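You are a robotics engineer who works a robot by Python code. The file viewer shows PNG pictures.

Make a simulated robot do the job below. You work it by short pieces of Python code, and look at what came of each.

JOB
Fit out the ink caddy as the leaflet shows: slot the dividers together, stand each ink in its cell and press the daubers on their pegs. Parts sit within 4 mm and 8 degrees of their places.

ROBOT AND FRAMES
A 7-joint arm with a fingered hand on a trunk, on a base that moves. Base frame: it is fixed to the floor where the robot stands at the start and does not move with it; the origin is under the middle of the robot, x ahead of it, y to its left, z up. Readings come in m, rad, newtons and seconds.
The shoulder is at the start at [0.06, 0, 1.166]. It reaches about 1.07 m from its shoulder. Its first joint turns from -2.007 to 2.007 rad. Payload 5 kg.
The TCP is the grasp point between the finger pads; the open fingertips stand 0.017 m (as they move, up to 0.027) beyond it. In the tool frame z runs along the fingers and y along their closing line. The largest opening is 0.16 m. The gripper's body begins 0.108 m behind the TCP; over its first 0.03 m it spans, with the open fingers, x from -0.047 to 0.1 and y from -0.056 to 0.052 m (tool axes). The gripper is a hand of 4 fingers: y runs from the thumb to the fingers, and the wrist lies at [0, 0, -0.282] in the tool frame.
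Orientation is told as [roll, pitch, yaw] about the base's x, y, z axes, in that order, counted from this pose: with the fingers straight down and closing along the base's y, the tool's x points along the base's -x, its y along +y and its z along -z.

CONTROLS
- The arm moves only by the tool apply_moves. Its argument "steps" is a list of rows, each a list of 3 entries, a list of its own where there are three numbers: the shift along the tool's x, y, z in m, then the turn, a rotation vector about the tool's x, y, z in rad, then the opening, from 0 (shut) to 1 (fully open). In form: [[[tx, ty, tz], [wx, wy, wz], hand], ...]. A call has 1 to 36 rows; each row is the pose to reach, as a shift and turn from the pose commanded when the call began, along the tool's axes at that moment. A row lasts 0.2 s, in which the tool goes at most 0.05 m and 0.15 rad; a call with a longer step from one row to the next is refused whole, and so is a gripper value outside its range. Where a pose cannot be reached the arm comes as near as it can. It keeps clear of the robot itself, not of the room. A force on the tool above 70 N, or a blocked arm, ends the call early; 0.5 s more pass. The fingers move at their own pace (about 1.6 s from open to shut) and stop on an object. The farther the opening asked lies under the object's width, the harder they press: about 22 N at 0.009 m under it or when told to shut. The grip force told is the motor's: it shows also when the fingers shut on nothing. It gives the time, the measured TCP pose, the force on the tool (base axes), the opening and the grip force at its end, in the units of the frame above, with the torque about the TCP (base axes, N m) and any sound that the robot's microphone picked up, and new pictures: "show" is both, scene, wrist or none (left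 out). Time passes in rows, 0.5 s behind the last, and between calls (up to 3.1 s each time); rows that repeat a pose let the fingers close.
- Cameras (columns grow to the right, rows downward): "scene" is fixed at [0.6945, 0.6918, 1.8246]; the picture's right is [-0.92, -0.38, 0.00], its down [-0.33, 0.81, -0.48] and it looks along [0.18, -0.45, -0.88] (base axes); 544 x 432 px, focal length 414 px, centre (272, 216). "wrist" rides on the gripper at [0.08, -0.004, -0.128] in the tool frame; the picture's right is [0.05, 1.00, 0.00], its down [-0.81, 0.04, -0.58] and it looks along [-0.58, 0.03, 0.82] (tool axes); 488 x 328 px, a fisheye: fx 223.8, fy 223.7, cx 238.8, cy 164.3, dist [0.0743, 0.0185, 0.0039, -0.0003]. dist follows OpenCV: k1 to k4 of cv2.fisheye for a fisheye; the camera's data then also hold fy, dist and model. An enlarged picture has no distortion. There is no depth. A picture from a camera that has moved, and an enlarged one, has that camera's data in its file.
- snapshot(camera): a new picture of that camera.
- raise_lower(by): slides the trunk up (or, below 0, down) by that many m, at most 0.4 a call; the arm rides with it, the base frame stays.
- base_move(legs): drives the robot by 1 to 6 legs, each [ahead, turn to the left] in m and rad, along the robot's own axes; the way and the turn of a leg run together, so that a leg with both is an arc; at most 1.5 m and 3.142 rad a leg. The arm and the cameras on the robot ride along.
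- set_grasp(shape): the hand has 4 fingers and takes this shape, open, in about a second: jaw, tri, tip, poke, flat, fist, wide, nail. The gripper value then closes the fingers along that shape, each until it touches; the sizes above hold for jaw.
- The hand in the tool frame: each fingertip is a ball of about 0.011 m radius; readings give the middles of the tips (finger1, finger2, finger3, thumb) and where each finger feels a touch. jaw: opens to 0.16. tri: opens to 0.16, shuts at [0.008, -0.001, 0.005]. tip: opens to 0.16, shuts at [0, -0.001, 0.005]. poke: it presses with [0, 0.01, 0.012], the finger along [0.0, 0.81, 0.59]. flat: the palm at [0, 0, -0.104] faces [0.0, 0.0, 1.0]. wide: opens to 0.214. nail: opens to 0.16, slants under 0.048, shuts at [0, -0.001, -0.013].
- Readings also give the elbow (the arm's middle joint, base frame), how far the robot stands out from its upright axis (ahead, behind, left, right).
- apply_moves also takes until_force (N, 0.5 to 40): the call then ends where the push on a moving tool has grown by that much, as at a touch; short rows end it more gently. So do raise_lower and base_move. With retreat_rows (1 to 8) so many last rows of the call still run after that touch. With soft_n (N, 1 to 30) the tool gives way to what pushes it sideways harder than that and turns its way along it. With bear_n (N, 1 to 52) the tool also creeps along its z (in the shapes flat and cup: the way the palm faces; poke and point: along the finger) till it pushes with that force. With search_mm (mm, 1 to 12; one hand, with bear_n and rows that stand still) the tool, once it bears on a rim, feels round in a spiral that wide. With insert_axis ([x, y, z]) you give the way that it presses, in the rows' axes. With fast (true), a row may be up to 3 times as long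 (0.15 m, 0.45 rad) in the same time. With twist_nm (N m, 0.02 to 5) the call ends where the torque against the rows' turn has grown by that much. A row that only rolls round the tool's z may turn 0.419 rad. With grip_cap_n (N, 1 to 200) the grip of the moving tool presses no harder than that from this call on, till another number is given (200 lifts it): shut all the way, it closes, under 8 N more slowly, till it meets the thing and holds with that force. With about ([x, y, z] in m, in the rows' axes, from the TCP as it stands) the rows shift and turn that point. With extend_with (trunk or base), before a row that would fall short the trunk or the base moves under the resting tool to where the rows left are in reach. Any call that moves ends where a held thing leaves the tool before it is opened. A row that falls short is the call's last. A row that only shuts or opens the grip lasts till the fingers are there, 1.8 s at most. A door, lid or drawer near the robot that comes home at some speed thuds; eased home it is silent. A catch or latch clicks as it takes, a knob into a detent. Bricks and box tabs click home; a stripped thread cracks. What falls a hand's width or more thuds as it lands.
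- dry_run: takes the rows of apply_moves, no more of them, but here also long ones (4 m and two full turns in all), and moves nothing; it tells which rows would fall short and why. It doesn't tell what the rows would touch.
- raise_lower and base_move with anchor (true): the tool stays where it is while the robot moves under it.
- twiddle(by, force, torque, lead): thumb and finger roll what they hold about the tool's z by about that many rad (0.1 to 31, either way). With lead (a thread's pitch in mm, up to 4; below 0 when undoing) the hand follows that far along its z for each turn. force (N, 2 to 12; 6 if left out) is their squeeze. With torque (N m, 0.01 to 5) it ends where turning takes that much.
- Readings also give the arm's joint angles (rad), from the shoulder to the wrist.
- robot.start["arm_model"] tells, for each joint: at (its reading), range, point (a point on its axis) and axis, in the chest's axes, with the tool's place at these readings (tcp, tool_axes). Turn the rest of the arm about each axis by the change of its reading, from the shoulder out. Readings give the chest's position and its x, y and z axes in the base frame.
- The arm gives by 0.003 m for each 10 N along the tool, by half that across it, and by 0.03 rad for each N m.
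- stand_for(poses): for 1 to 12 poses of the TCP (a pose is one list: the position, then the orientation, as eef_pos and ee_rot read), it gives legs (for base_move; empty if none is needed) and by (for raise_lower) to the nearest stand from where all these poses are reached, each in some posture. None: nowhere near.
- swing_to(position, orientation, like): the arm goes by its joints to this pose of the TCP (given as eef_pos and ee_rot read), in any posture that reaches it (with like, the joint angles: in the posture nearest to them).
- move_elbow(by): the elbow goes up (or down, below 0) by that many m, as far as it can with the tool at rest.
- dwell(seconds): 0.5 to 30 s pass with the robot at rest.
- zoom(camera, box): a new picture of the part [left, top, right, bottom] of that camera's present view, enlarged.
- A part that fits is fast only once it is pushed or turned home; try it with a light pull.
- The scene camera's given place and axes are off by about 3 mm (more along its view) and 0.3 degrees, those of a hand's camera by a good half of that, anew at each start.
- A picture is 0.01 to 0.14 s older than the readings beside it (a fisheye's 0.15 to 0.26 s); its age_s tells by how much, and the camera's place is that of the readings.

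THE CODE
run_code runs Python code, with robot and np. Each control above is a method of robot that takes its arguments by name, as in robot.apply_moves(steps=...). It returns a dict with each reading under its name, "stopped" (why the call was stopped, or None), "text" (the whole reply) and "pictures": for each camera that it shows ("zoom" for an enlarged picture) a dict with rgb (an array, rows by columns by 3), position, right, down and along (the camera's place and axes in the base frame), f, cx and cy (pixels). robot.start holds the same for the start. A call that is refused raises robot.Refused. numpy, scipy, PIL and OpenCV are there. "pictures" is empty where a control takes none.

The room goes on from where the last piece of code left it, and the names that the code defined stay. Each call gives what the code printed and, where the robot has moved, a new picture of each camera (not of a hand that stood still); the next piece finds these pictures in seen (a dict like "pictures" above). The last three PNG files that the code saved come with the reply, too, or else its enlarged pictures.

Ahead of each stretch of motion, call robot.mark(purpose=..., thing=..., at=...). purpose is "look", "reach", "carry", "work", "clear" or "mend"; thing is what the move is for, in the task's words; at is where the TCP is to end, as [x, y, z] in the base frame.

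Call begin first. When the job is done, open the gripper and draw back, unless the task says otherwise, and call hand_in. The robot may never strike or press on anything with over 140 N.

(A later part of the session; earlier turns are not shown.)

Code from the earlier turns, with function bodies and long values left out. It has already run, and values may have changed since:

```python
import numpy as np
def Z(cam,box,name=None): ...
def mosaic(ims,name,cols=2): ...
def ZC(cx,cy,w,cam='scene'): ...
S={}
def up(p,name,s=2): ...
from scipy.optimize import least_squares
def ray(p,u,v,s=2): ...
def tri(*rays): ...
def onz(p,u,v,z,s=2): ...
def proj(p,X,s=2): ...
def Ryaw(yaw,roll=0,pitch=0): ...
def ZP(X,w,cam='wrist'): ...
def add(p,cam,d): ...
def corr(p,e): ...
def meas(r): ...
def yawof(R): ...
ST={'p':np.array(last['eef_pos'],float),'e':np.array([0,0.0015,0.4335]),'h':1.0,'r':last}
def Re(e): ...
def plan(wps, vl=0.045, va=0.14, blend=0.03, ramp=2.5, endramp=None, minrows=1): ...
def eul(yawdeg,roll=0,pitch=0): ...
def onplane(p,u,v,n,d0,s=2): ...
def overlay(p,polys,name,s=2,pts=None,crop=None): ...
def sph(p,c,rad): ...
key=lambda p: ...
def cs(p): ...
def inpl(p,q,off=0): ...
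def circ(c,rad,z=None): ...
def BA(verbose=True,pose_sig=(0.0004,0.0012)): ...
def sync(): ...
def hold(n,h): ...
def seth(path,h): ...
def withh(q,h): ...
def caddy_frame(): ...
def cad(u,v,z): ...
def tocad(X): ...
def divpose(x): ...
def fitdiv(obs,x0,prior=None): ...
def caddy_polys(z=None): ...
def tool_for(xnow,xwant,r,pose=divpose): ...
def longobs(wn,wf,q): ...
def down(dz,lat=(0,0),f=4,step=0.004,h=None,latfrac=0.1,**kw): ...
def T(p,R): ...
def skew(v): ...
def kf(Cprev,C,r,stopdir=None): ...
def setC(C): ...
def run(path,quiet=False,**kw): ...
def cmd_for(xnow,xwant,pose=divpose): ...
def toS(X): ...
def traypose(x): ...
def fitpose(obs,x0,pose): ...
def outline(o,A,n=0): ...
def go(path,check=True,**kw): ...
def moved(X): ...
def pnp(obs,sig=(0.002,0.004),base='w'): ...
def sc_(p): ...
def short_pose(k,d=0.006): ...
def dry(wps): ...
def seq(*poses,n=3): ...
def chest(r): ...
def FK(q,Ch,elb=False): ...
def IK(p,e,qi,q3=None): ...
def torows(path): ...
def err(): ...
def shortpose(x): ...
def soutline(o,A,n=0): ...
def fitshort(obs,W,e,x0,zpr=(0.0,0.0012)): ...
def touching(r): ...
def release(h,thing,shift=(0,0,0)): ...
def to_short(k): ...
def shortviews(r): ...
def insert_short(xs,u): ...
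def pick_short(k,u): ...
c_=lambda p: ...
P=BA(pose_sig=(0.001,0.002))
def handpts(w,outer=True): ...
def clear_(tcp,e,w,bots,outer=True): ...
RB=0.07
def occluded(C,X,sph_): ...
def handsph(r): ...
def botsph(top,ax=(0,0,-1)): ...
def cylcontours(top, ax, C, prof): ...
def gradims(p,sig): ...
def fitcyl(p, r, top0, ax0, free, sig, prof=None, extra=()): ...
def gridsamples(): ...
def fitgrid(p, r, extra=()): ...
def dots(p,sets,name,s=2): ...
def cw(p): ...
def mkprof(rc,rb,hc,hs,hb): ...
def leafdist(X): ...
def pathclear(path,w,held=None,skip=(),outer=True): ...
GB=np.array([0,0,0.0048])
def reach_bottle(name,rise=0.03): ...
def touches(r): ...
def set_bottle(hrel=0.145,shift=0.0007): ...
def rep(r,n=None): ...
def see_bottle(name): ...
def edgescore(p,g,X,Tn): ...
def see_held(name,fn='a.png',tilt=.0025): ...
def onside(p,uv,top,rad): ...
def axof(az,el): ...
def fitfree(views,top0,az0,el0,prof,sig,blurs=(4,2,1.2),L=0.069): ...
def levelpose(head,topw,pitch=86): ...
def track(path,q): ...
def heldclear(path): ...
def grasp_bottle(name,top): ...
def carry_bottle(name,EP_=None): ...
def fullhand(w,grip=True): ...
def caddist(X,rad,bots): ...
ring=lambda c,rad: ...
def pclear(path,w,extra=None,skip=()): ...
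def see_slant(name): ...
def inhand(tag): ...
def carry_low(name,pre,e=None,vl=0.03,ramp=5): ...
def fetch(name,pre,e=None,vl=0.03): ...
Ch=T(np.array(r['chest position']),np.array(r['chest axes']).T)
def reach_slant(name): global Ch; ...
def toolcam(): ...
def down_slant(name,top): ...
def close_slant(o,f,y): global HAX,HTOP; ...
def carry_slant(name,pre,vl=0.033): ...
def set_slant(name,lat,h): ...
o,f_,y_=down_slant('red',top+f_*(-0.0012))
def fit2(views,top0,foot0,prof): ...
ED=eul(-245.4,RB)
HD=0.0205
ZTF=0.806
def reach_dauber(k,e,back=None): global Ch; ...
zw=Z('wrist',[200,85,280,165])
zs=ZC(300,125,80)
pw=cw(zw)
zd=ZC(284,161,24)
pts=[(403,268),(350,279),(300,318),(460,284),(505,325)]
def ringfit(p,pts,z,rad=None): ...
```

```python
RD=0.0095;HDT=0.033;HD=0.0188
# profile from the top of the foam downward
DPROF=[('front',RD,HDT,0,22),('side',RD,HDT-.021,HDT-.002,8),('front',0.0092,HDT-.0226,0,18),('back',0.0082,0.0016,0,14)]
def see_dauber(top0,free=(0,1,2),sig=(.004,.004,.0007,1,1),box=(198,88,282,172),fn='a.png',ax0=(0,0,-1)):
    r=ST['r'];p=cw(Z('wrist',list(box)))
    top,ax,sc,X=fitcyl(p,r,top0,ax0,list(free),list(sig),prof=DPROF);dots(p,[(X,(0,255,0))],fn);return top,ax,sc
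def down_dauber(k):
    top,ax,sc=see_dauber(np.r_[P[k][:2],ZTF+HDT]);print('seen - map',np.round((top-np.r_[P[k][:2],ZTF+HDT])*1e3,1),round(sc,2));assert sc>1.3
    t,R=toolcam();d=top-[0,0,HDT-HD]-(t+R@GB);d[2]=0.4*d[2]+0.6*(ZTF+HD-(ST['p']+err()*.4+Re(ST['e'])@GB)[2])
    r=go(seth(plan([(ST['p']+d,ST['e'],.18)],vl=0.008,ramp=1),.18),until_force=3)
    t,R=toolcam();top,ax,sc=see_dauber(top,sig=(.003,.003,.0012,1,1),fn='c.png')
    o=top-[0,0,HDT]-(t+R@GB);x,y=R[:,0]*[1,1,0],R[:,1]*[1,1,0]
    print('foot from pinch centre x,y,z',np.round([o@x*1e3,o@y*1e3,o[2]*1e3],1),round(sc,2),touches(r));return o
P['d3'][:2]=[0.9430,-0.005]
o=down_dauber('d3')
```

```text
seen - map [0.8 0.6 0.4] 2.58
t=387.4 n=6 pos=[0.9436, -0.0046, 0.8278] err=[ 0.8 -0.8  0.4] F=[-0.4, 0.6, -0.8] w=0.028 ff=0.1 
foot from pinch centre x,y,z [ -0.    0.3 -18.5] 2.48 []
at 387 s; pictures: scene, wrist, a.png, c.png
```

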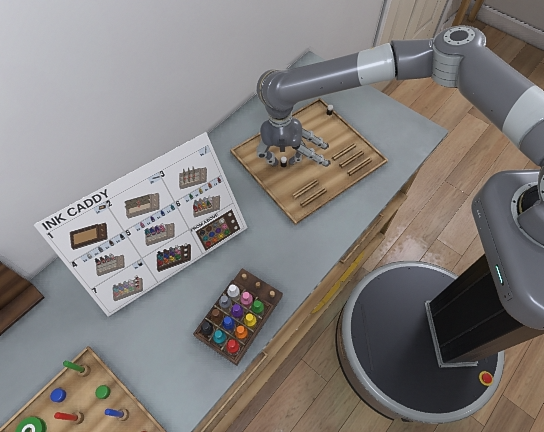

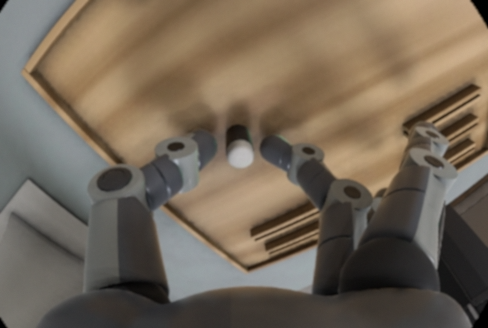

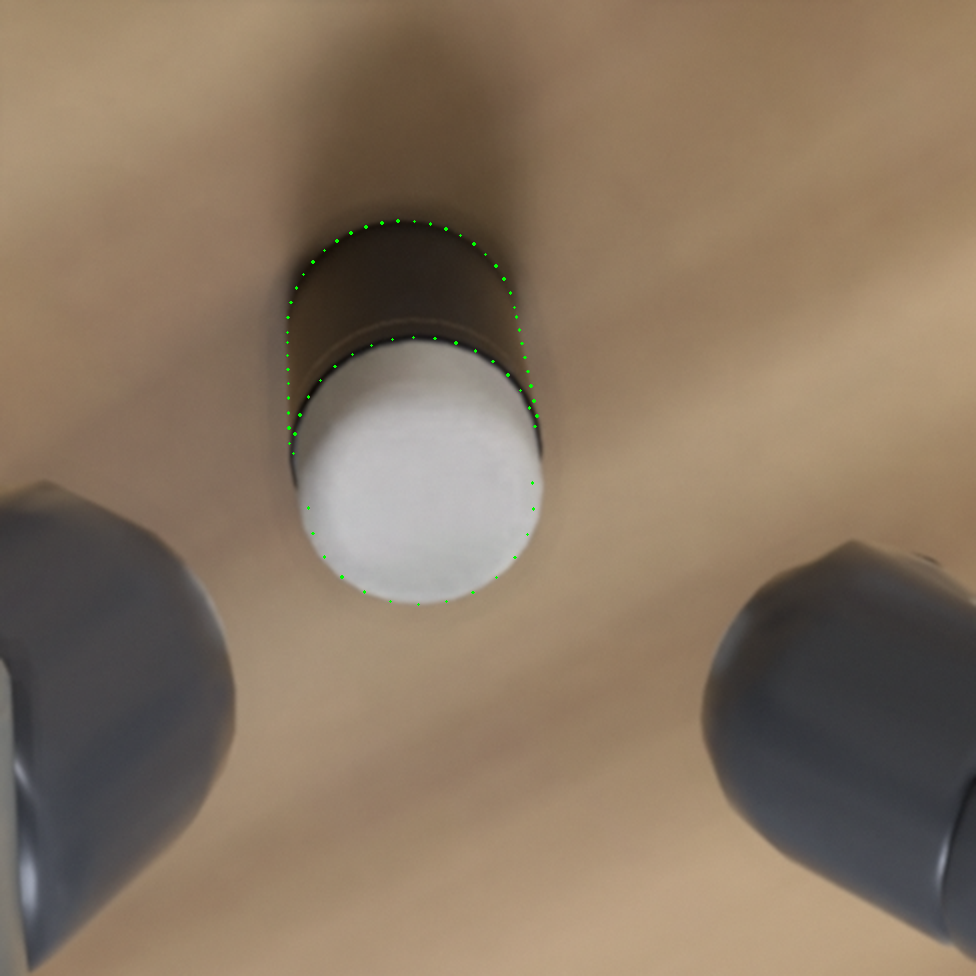

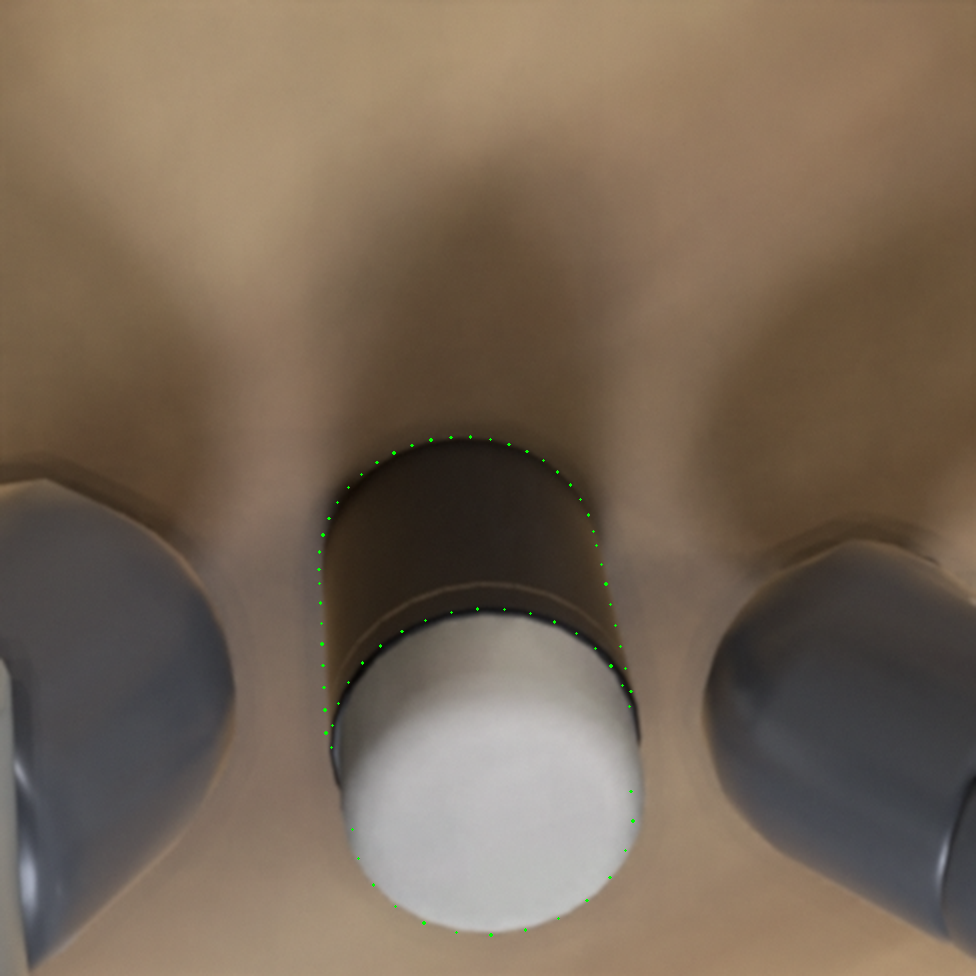

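```python
PEGV={'front':-.042,'mid':0.,'back':.042};ZP_=0.839;ZDK=0.8237
def close_dauber(o,cap=5):
    global HFOOT
    R=Re(ST['e']);d=o*[1,1,0]
    if np.linalg.norm(d)>0.0013:
        q=np.r_[ST['p']+d,ST['e'],.18];r=run([q,q]);
    r=run(hold(3,0),grip_cap_n=cap);print(r['fingertips'])
    if not(0.009<r['width']<0.022 and r['finger_force']>2.5): raise RuntimeError('no grip')
    t,R=toolcam();top,ax,sc=see_dauber(t+R@GB+[0,0,HDT+o[2]],free=(0,1,2,3,4),sig=(.002,.002,.0008,.001,.001),box=(198,100,282,184),fn='c.png')
    HFOOT=R.T@(top+ax*HDT-t);print('foot in hand',np.round(HFOOT*1e3,1),'axis',np.round(ax,3),round(sc,2))
def carry_dauber(peg,pre,vl=0.03):
    v=PEGV[peg];p0,e0=ST['p'].copy(),ST['e'].copy();e=ED
    pts=[np.array(x,float) for x in pre]+[cad(-.135,v-.008,.855),cad(UPEG_+.0003,v+.0012,ZP_+0.005)]
    d=np.cumsum([np.linalg.norm(b[:2]-a[:2]) for a,b in zip([p0]+pts[:-1],pts)]);fr=np.clip(d/d[-2],0,1)
    wps=[(x-Re(e0+(e-e0)*f)@HFOOT,e0+(e-e0)*f,0) for x,f in zip(pts,fr)]
    start=[np.r_[p0+[0,0,z],e0,0] for z in(0.001,0.003,0.006)]
    ST['p']=start[-1][:3].copy()
    try: path=start+plan(wps,vl=vl,va=0.1,blend=[0.018]+[0.08]*(len(pre)-1)+[0.02],ramp=5,endramp=7)
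    finally: ST['p']=p0
    cl=pclear(path,.008,np.array([np.r_[HFOOT-[0,0,.0095],.0095]]));print('rows',len(path),cl)
    if cl['leaf']<15 or cl['bot']<3 or len(path)>36: raise RuntimeError('path too tight')
    robot.mark(purpose='carry',thing='dauber',at=(cad(UPEG_,v,ZDK)-Re(e)@HFOOT).tolist())
    r=go(path);print(r['fingertips'],r['joint angles'])
    if not(0.009<r['width']<0.022): raise RuntimeError('lost')
UPEG_=-0.1043
close_dauber(o)
carry_dauber('front',[(0.941,0.0,0.834),(0.86,0.2,0.846)])
zw=Z('wrist',[195,80,285,170]);up(zw,'a.png');zs=ZC(268,292,40);up(zs,'b.png')
```

```text
t=389.1 n=3 pos=[0.9435, -0.0046, 0.828] err=[ 0.6 -0.7  0.5] F=[0.4, 0.6, 0.0] w=0.0159 ff=4.9 
   | touch: [-, [0.0019, 0.0091, 0.0042], -, [0.0002, -0.01, 0.0036]]
[[0.0299, 0.1063, -0.001], [-0.0002, 0.0174, 0.0057], [-0.0303, 0.1103, -0.0031], [0.0004, -0.0205, 0.0042]]
foot in hand [-0.2 -1.7 23.1] axis [ 0.004 -0.016 -1.   ] 2.44
rows 23 {'rim': 16.6, 'deck': 20.3, 'div': 10.1, 'peg': 5.0, 'bot': 8.7, 'leaf': 61.2}
t=394.2 n=23 pos=[0.8183, 0.3888, 0.8674] err=[-1.  -0.1  0.2] F=[-0.1, 0.5, -0.2] w=0.0159 ff=4.8 
   | touch: [-, [0.0017, 0.0084, 0.0055], -, [0.0001, -0.0099, 0.004]]
[[0.0298, 0.1004, 0.0018], [-0.0002, 0.0174, 0.0057], [-0.0305, 0.0998, 0.0013], [0.0004, -0.0205, 0.0042]] [0.881, 1.576, 1.283, 1.822, 2.025, -1.592, 1.412]
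at 394 s; pictures: scene, wrist, c.png, a.png, b.png
```

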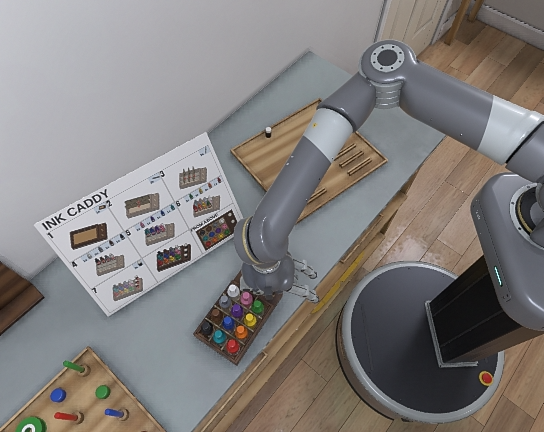

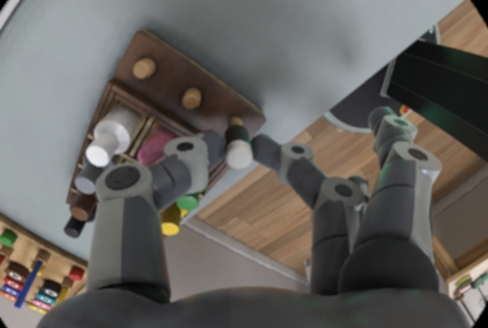

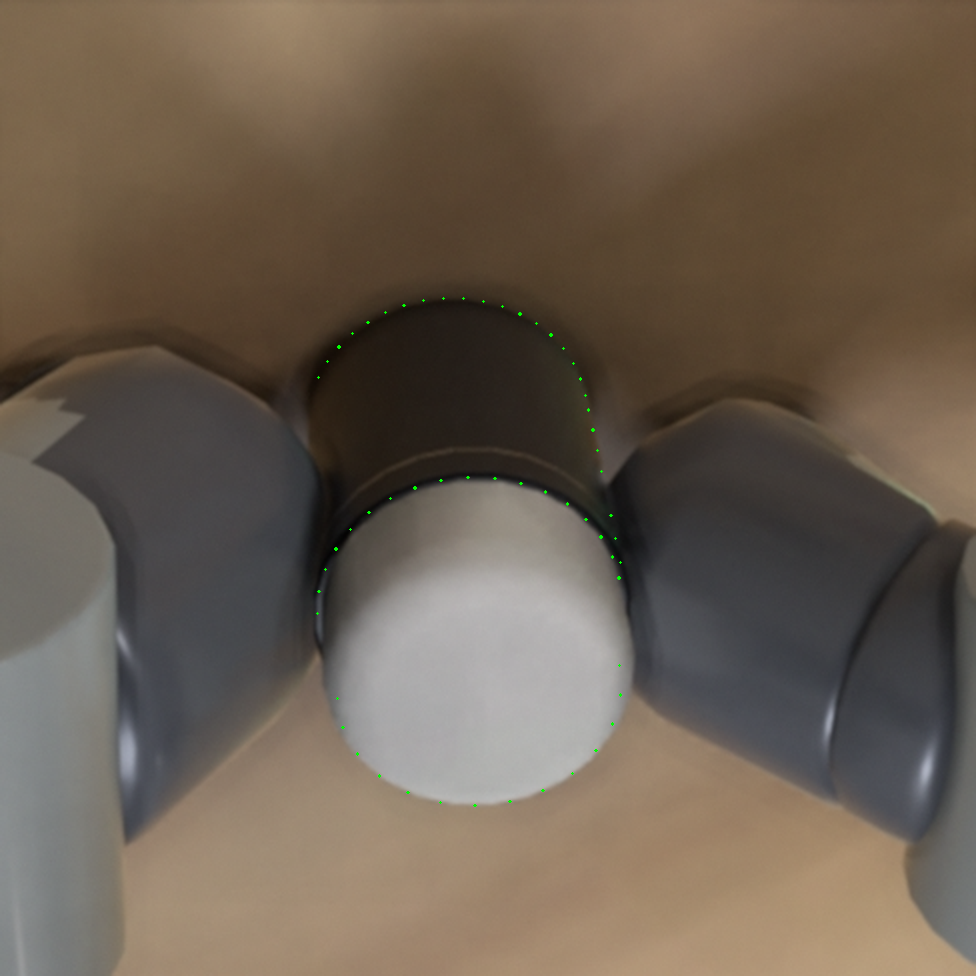

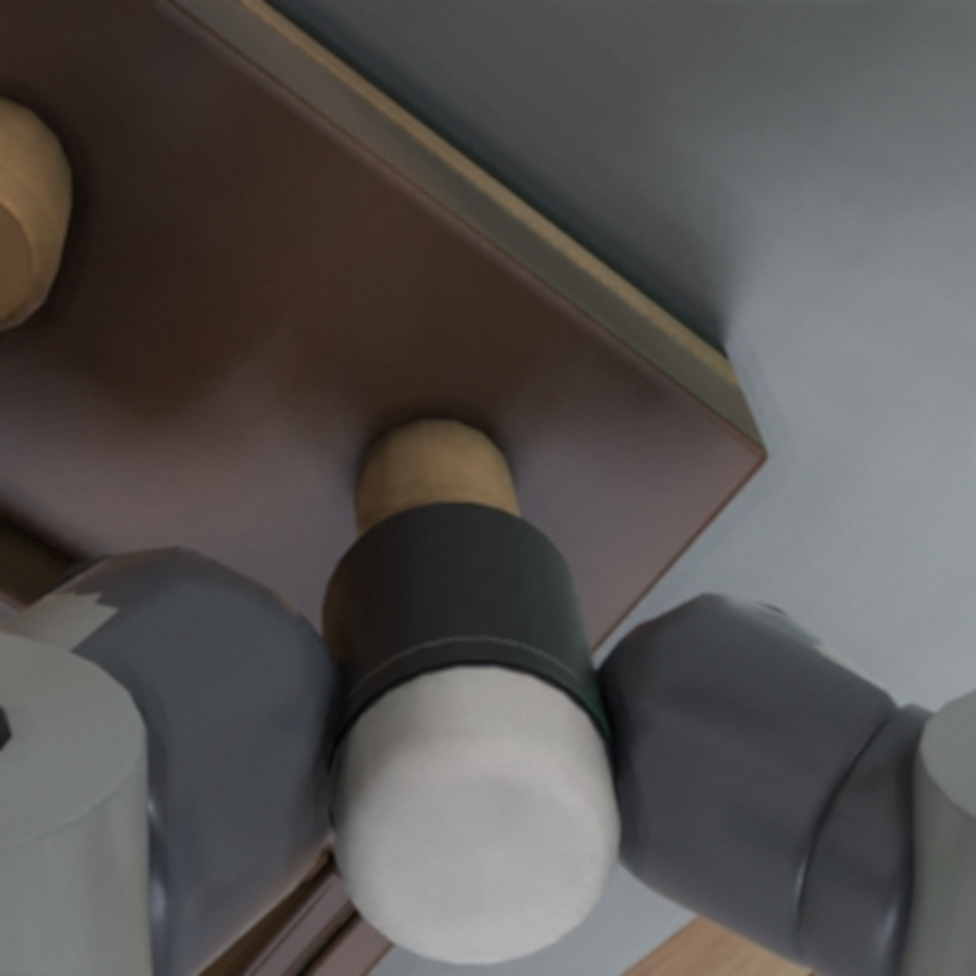

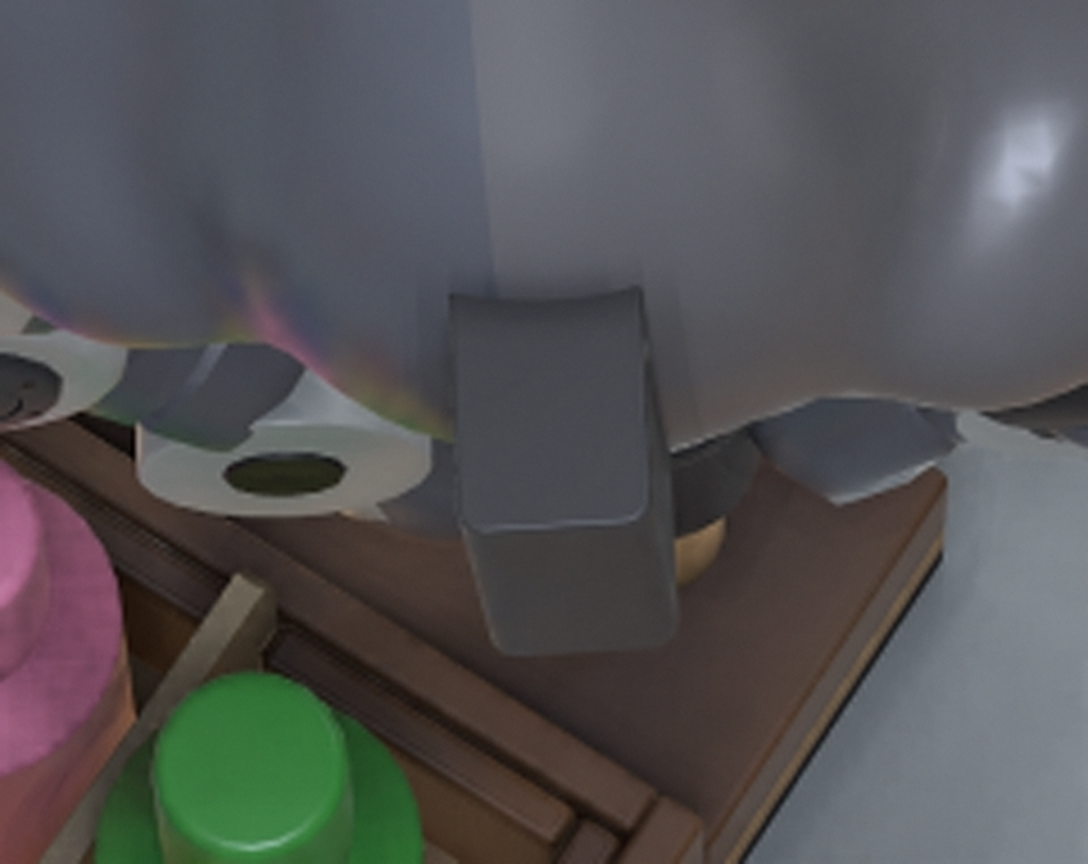

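```python
PPROF=[('front',0.0066,0.0153,0,16),('side',0.0066,0.006,0.014,5)]
def see_peg(peg,others=()):
    r=ST['r'];t,R=toolcam();ft=t+R@HFOOT
    top,ax,sc=see_dauber(ft+[0,0,HDT],free=(0,1,2,3,4),sig=(.002,.002,.0005,.0015,.0015),box=(198,100,282,184),fn='c.png');foot=top+ax*HDT
    dsp=np.array([np.r_[foot-ax*s_,.0102] for s_ in np.linspace(.003,.028,8)]);res={}
    for k in (peg,)+tuple(others):
        c=cad(UPEG_,PEGV[k],ZP_);p=cw(ZP(c-[0,0,.008],56))
        tp,_,s2,X=fitcyl(p,r,c,(0,0,-1),[0,1],[.004,.004,1,1,1],prof=PPROF,extra=[dsp] if k!=peg else [np.array([np.r_[foot-ax*s_,.0095] for s_ in(.008,.015)])])
        res[k]=(tp,s2,dots(p,[(X,(0,255,0))],None,1));print(k,'peg - map',np.round((tocad(tp)-tocad(c))*1e3,1),round(s2,2))
    mosaic([v[2] for v in res.values()],'a.png',cols=len(res))
    off=tocad(foot)-tocad(res[peg][0]);print('foot in hand',np.round(R.T@(foot-t)*1e3,1),'foot - peg top',np.round(off*1e3,1),'lean',np.round((tocad(top)-tocad(foot))*1e3,1),round(sc,2))
    return off
off=see_peg('front',('mid','back'))
```

```text
front peg - map [-0.6  2.   0. ] 2.41
mid peg - map [-0.7  2.2  0. ] 2.9
back peg - map [-0.7  2.7  0. ] 2.83
foot in hand [-0.3 -1.8 23.2] foot - peg top [-0.2  0.1  6. ] lean [ 0.4 -0.3 33. ] 2.72
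at 394 s; pictures: c.png, a.png
```

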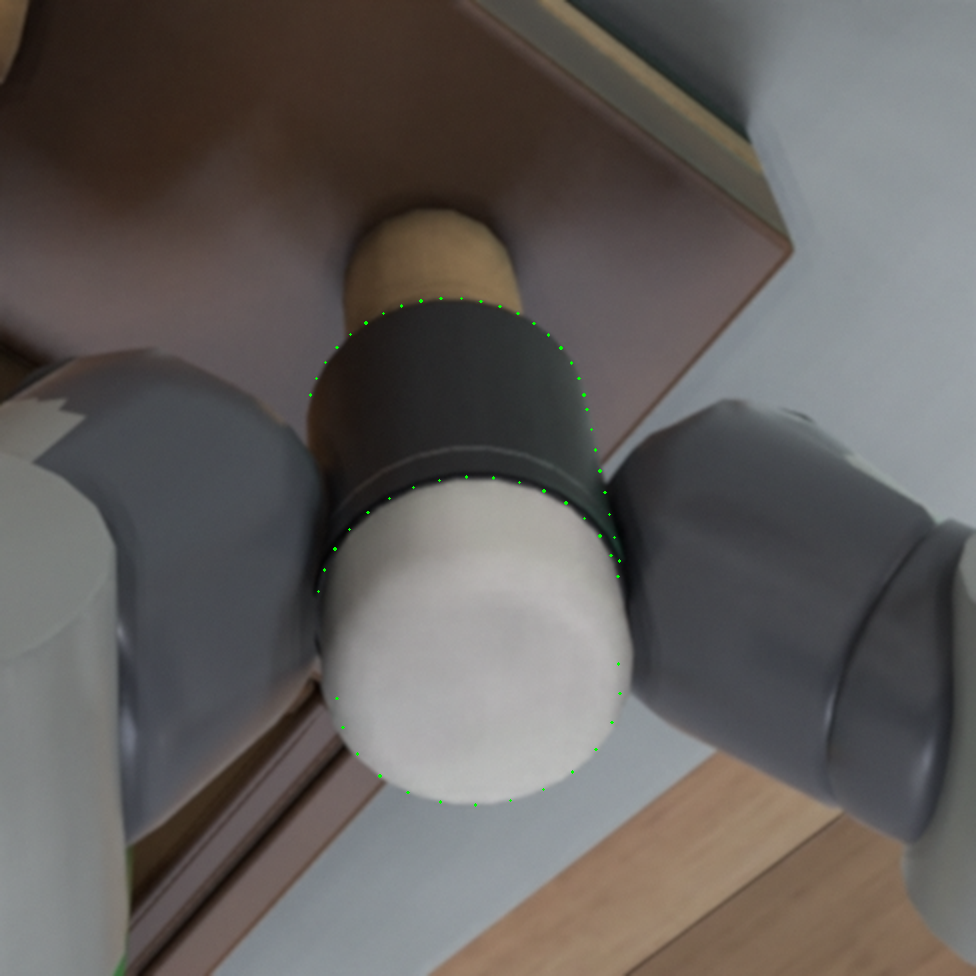

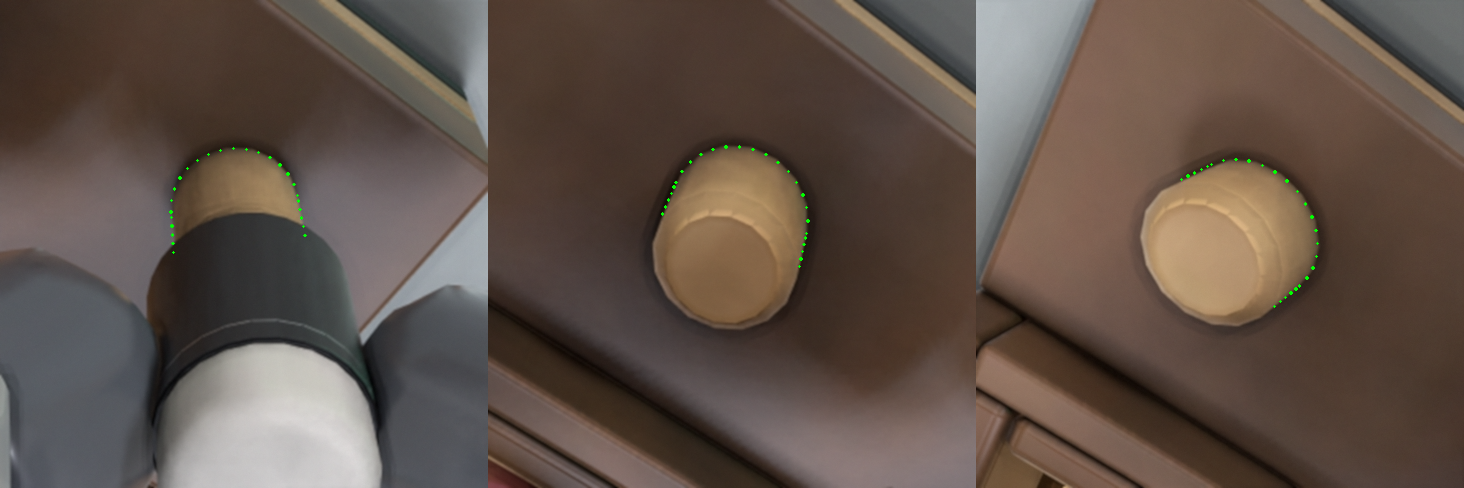

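```python
z0=ST['r']['eef_pos'][2];robot.mark(purpose='work',thing='dauber',at=(ST['p']-[0,0,0.021]).tolist())
r=down(0.023,lat=(0.0,0.0002),f=2.5,step=0.002);print('went',z0-r['eef_pos'][2],r['text'])
zw=Z('wrist',[195,80,285,170]);up(zw,'a.png')
```

```text
t=397.2 n=12 pos=[0.8204, 0.3904, 0.8487] err=[1.  1.5 0. ] F=[-1.8, 0.9, -0.4] w=0.0158 ff=5.1 STOP stopped in row 12: the force on the tool
   | touch: [-, [0.0015, 0.0093, 0.0053], -, [-0.0014, -0.0093, 0.004]]
went 0.01869999999999994 time: 397.2
eef_pos: [0.8204, 0.3904, 0.8487]
ee_rot: [0.071, 0.0, 2.003]
force: [-1.8, 0.9, -0.4]
ft_torque: [0.02, 0.0, 0.01]
width: 0.0158
finger_force: 5.1
shape: tip
fingertips: [[0.0298, 0.1004, 0.0018], [-0.0002, 0.0174, 0.0057], [-0.0305, 0.0998, 0.0013], [0.0003, -0.02, 0.0031]]
touch: [-, [0.0015, 0.0093, 0.0053], -, [-0.0014, -0.0093, 0.004]]
joint angles: [0.873, 1.597, 1.255, 1.803, 1.988, -1.562, 1.396]
elbow: [0.7288, 0.035, 1.2515]
joints allow a turn about the tool's z of: [2.443, -2.269]
trunk travel left (down, up): [-0.882, 0.108]
robot x, y, heading: [0.3081, 0.1423, 0.435]
stands out: [0.65, 0.302, 0.345, 0.354]
chest position: [0.3088, 0.1427, 1.2718]
chest axes: [[0.9073, 0.4205, -0.0001], [-0.4205, 0.9073, -0.0001], [0.0001, 0.0001, 1.0]]
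stopped in row 12: the force on the tool changed by as much as was asked; the commanded pose now lies on the row's line, as far along as the tool got
at 397 s; pictures: scene, wrist, a.png
```

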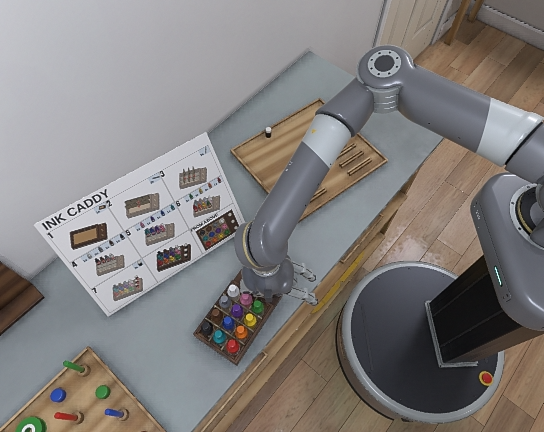

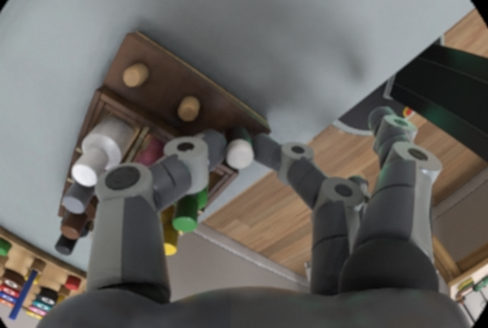

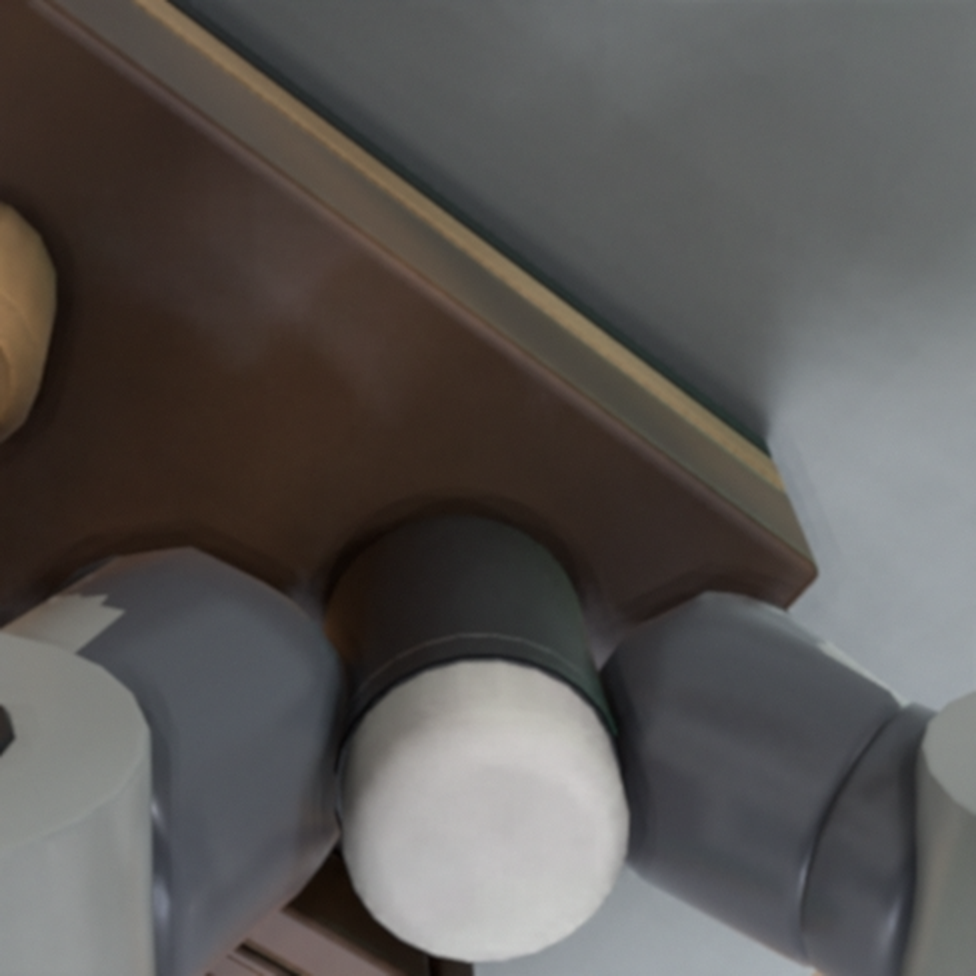

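```python
z1=ST['r']['eef_pos'][2];p0=ST['p'].copy();e=ST['e'].copy();L=np.array([-0.0007,0.0003,0])
path=[np.r_[p0+L,e,0]]+[np.r_[p0+L-[0,0,0.0015*(i+1)],e,0] for i in range(6)]
r=run(path,until_force=12,grip_cap_n=18);print('went',z1-r['eef_pos'][2],r['text'])
zw=Z('wrist',[195,80,285,170]);up(zw,'a.png')
```

```text
t=399.4 n=7 pos=[0.8195, 0.3892, 0.8431] err=[ 0.7 -0.1  0. ] F=[-1.4, -0.8, 4.1] w=0.0154 ff=17.9 STOP stopped in row 7: the force on the tool 
   | touch: [-, [0.0015, 0.0096, 0.0054], -, [-0.001, -0.0096, 0.0027]]
   | heard: snap
went 0.005600000000000049 time: 399.4
eef_pos: [0.8195, 0.3892, 0.8431]
ee_rot: [0.071, 0.002, 2.003]
force: [-1.4, -0.8, 4.1]
ft_torque: [-0.03, -0.01, -0.04]
width: 0.0154
finger_force: 17.9
shape: tip
fingertips: [[0.0299, 0.095, 0.0043], [0.0004, 0.0165, 0.0058], [-0.0297, 0.0956, 0.0041], [-0.0004, -0.0193, 0.0022]]
touch: [-, [0.0015, 0.0096, 0.0054], -, [-0.001, -0.0096, 0.0027]]
joint angles: [0.869, 1.599, 1.244, 1.799, 1.979, -1.55, 1.395]
elbow: [0.7286, 0.0409, 1.249]
joints allow a turn about the tool's z of: [2.443, -2.269]
trunk travel left (down, up): [-0.882, 0.108]
robot x, y, heading: [0.3081, 0.1423, 0.435]
stands out: [0.649, 0.302, 0.345, 0.353]
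chest position: [0.3086, 0.1426, 1.2717]
chest axes: [[0.9073, 0.4205, 0.0001], [-0.4205, 0.9073, 0.0], [-0.0001, 0.0, 1.0]]
heard: snap
stopped in row 7: the force on the tool changed by as much as was asked; the commanded pose now lies on the row's line, as far along as the tool got
at 399 s; pictures: scene, wrist, a.png
```

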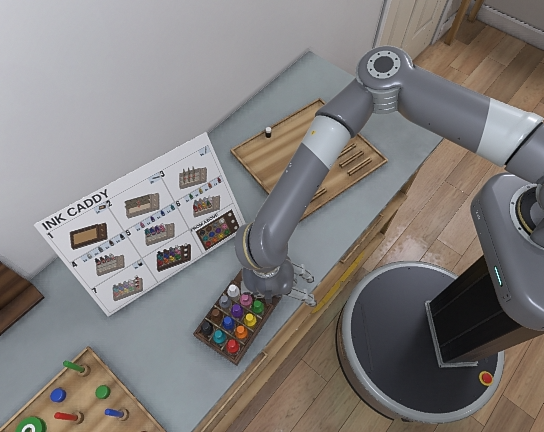

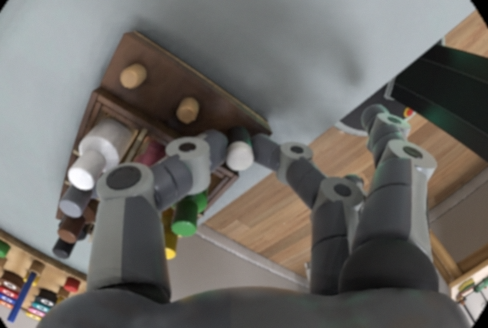

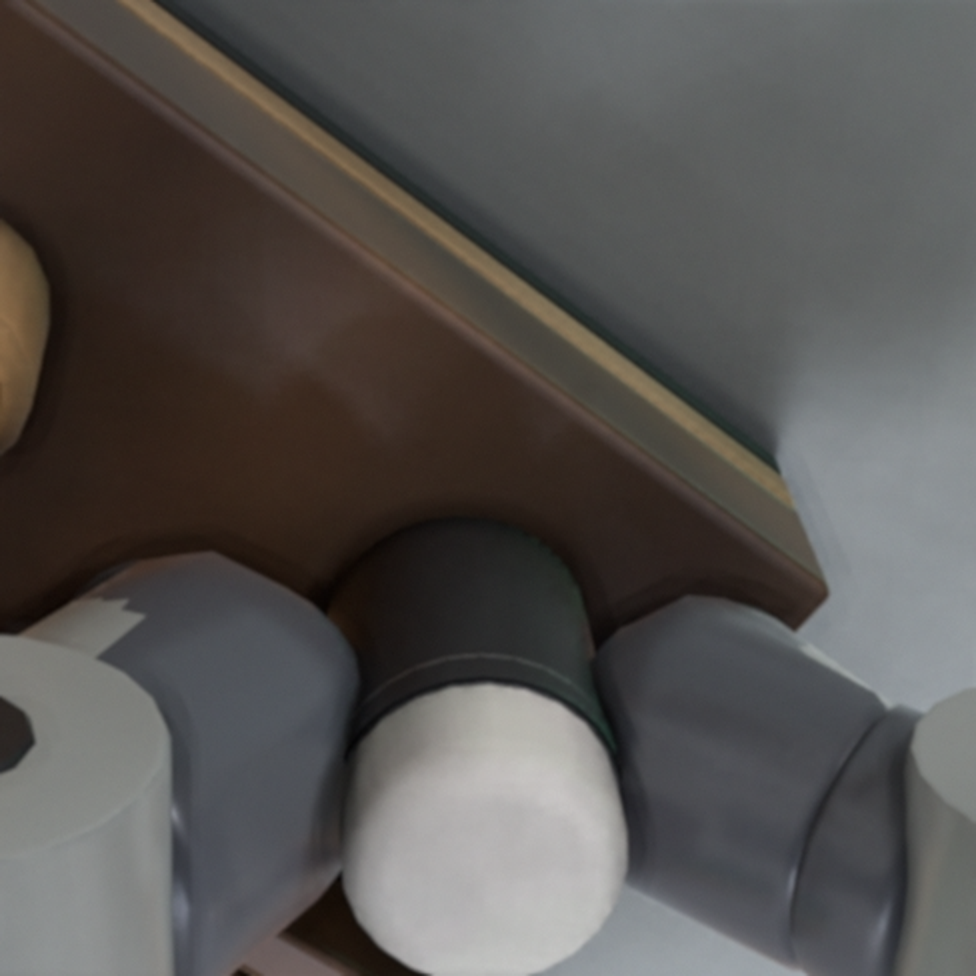

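```python
def let_dauber():
    robot.mark(purpose='clear',thing='dauber',at=(ST['p']+[0,0,0.05]).tolist())
    q=np.r_[ST['p']+[0,0,0.0015],ST['e'],0.165];r=run([q,q,q]);print(r['fingertips'],touches(r))
    if any(abs(t[1])<0.016 for t in touches(r)): raise RuntimeError('a pad still touches')
let_dauber()
reach_dauber('d2',eul(-217,RB))
S['last']=ZC(256,288,60);up(S['last'],'b.png')
o=down_dauber('d2')
```

```text
t=400.5 n=3 pos=[0.8185, 0.3895, 0.8442] err=[-0.4  0.2 -0.4] F=[-1.8, -2.4, 0.0] w=0.0256 ff=0.1 
   | touch: [-, -, -, [-0.007, -0.0289, 0.0093]]
[[0.0299, 0.095, 0.0043], [0.0004, 0.0198, 0.0058], [-0.0297, 0.0956, 0.0041], [-0.0001, -0.0212, 0.0026]] [array([-0.007 , -0.0289,  0.0093])]
18 [0.08 0.05 0.03 0.13 0.06 0.03 0.14] 1.8599528794562228 [ 1.27  1.74  1.51  0.96  1.97 -1.78 -0.23]
{'rim': 34.3, 'deck': 42.9, 'div': 25.0, 'peg': 30.6, 'bot': 16.6, 'leaf': 43.9}
t=404.6 n=18 pos=[1.0241, -0.0918, 0.8691] err=[-2.7  0.6  3.5] F=[0.1, 1.0, -0.5] w=0.0291 ff=0.1 
[1.274, 1.724, 1.499, 0.963, 1.991, -1.782, -0.232] []
seen - map [ 3.1  0.8 -0. ] 2.46
t=406.5 n=6 pos=[1.0315, -0.0921, 0.8302] err=[ 0.3 -0.7  1.5] F=[-0.3, -0.3, 0.9] w=0.0291 ff=0.0 
foot from pinch centre x,y,z [ -2.7  -0.3 -21.1] 2.29 []
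at 406 s; pictures: scene, wrist, b.png, a.png, c.png
```

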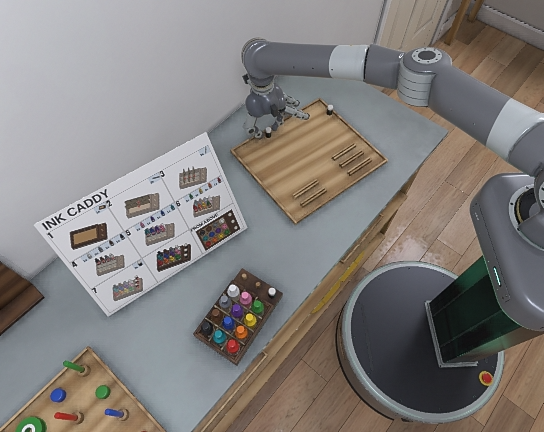

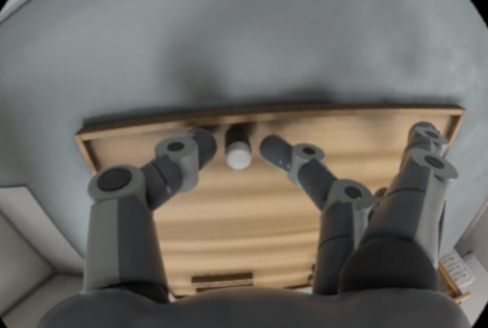

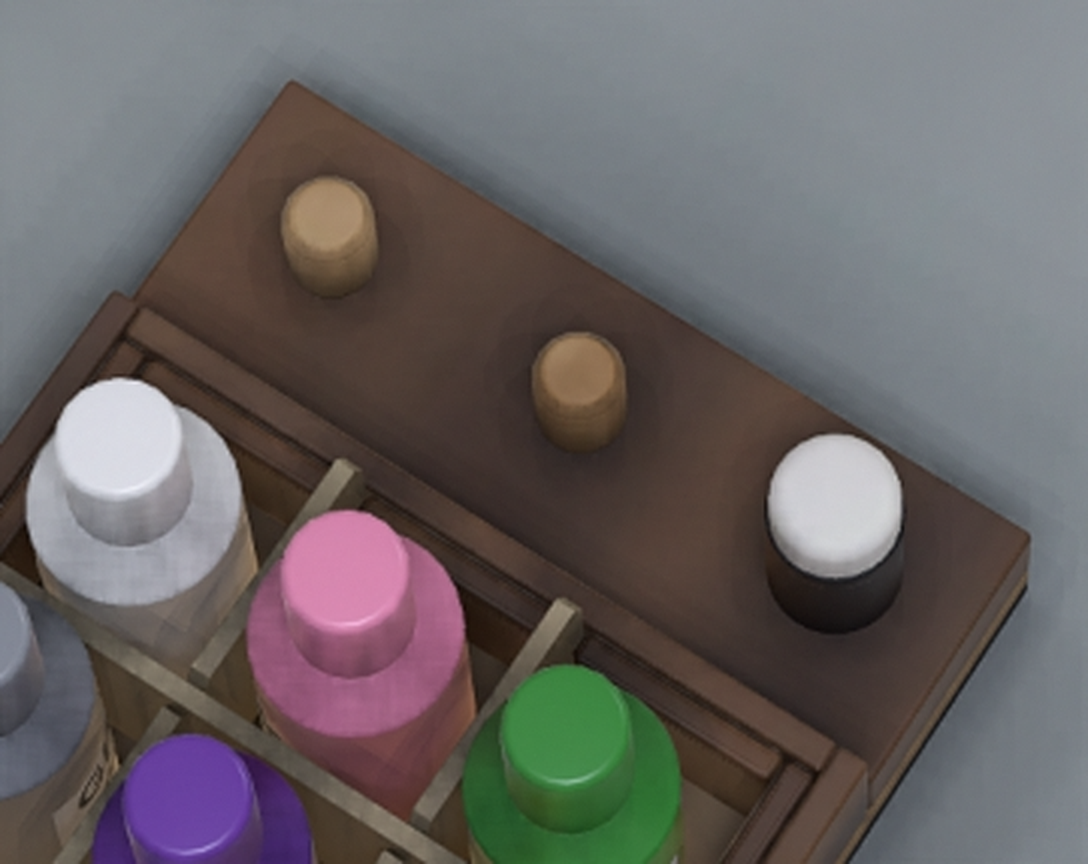

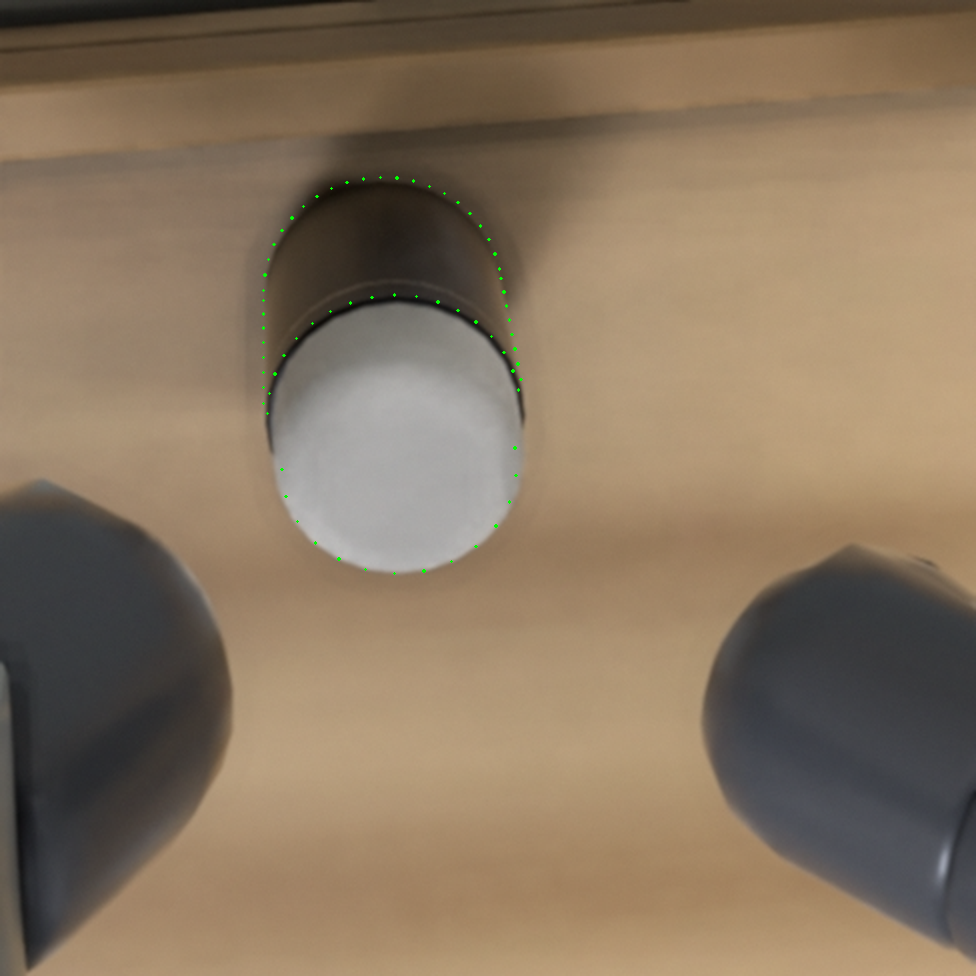

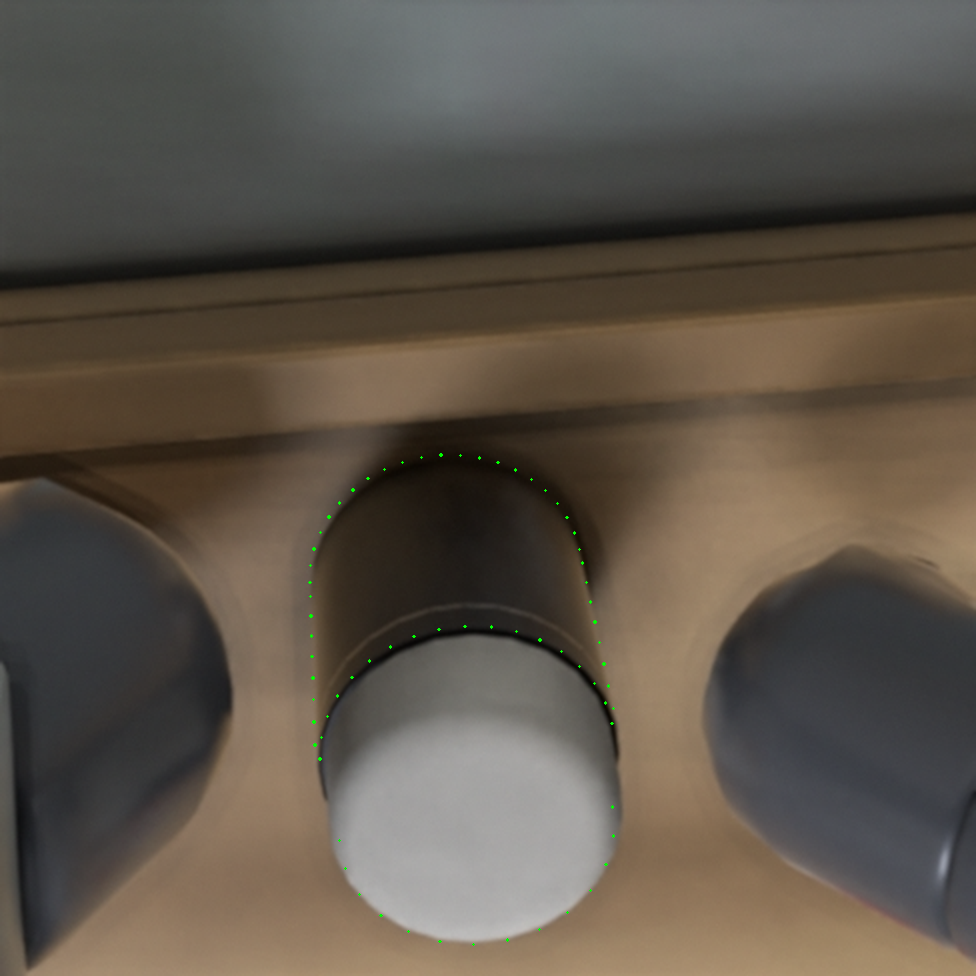

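```python
def close_dauber(o,cap=5):
    global HFOOT
    d=o+[0,0,HD]
    if np.linalg.norm(d)>0.0014:
        q=np.r_[ST['p']+d*0.9,ST['e'],.18];r=run([q,q],until_force=3)
        t,R=toolcam();top,ax,sc=see_dauber(t+R@GB+[0,0,HDT-HD],sig=(.003,.003,.0012,1,1),fn='c.png');o=top-[0,0,HDT]-(t+R@GB)
        print('foot from pinch centre',np.round(np.r_[o@R[:,0],o@R[:,1],o[2]]*1e3,1),touches(r))
        if abs((o*[1,1,0])@R[:,0])>0.0018: raise RuntimeError('not centred')
    r=run(hold(3,0),grip_cap_n=cap);print(r['fingertips'])
    if not(0.009<r['width']<0.022 and r['finger_force']>2.5): raise RuntimeError('no grip')
    t,R=toolcam();top,ax,sc=see_dauber(t+R@GB+[0,0,HDT+o[2]],free=(0,1,2,3,4),sig=(.002,.002,.0008,.001,.001),box=(198,100,282,184),fn='c.png')
    HFOOT=R.T@(top+ax*HDT-t);print('foot in hand',np.round(HFOOT*1e3,1),'axis',np.round(ax,3),round(sc,2))
ED=eul(-249,RB)
close_dauber(o)
carry_dauber('mid',[(1.024,-0.085,0.836),(0.885,0.18,0.85)],vl=0.033)
off=see_peg('mid',('back',))
```

```text
t=407.3 n=2 pos=[1.0291, -0.0903, 0.8261] err=[-0.3 -0.5 -1. ] F=[0.7, 0.3, 0.1] w=0.0291 ff=0.0 
   | touch: [-, -, -, [0.0039, -0.0314, 0.0184]]
foot from pinch centre [ -2.5  -0.2 -18.1] [array([ 0.0039, -0.0314,  0.0184])]
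Traceback (most recent call last):
  File "code160", line 14, in <module>
    close_dauber(o)
    ~~~~~~~~~~~~^^^
  File "code160", line 8, in close_dauber
    if abs((o*[1,1,0])@R[:,0])>0.0018: raise RuntimeError('not centred')
                                       ^^^^^^^^^^^^^^^^^^^^^^^^^^^^^^^^^
RuntimeError: not centred
at 407 s; pictures: scene, wrist, c.png
```

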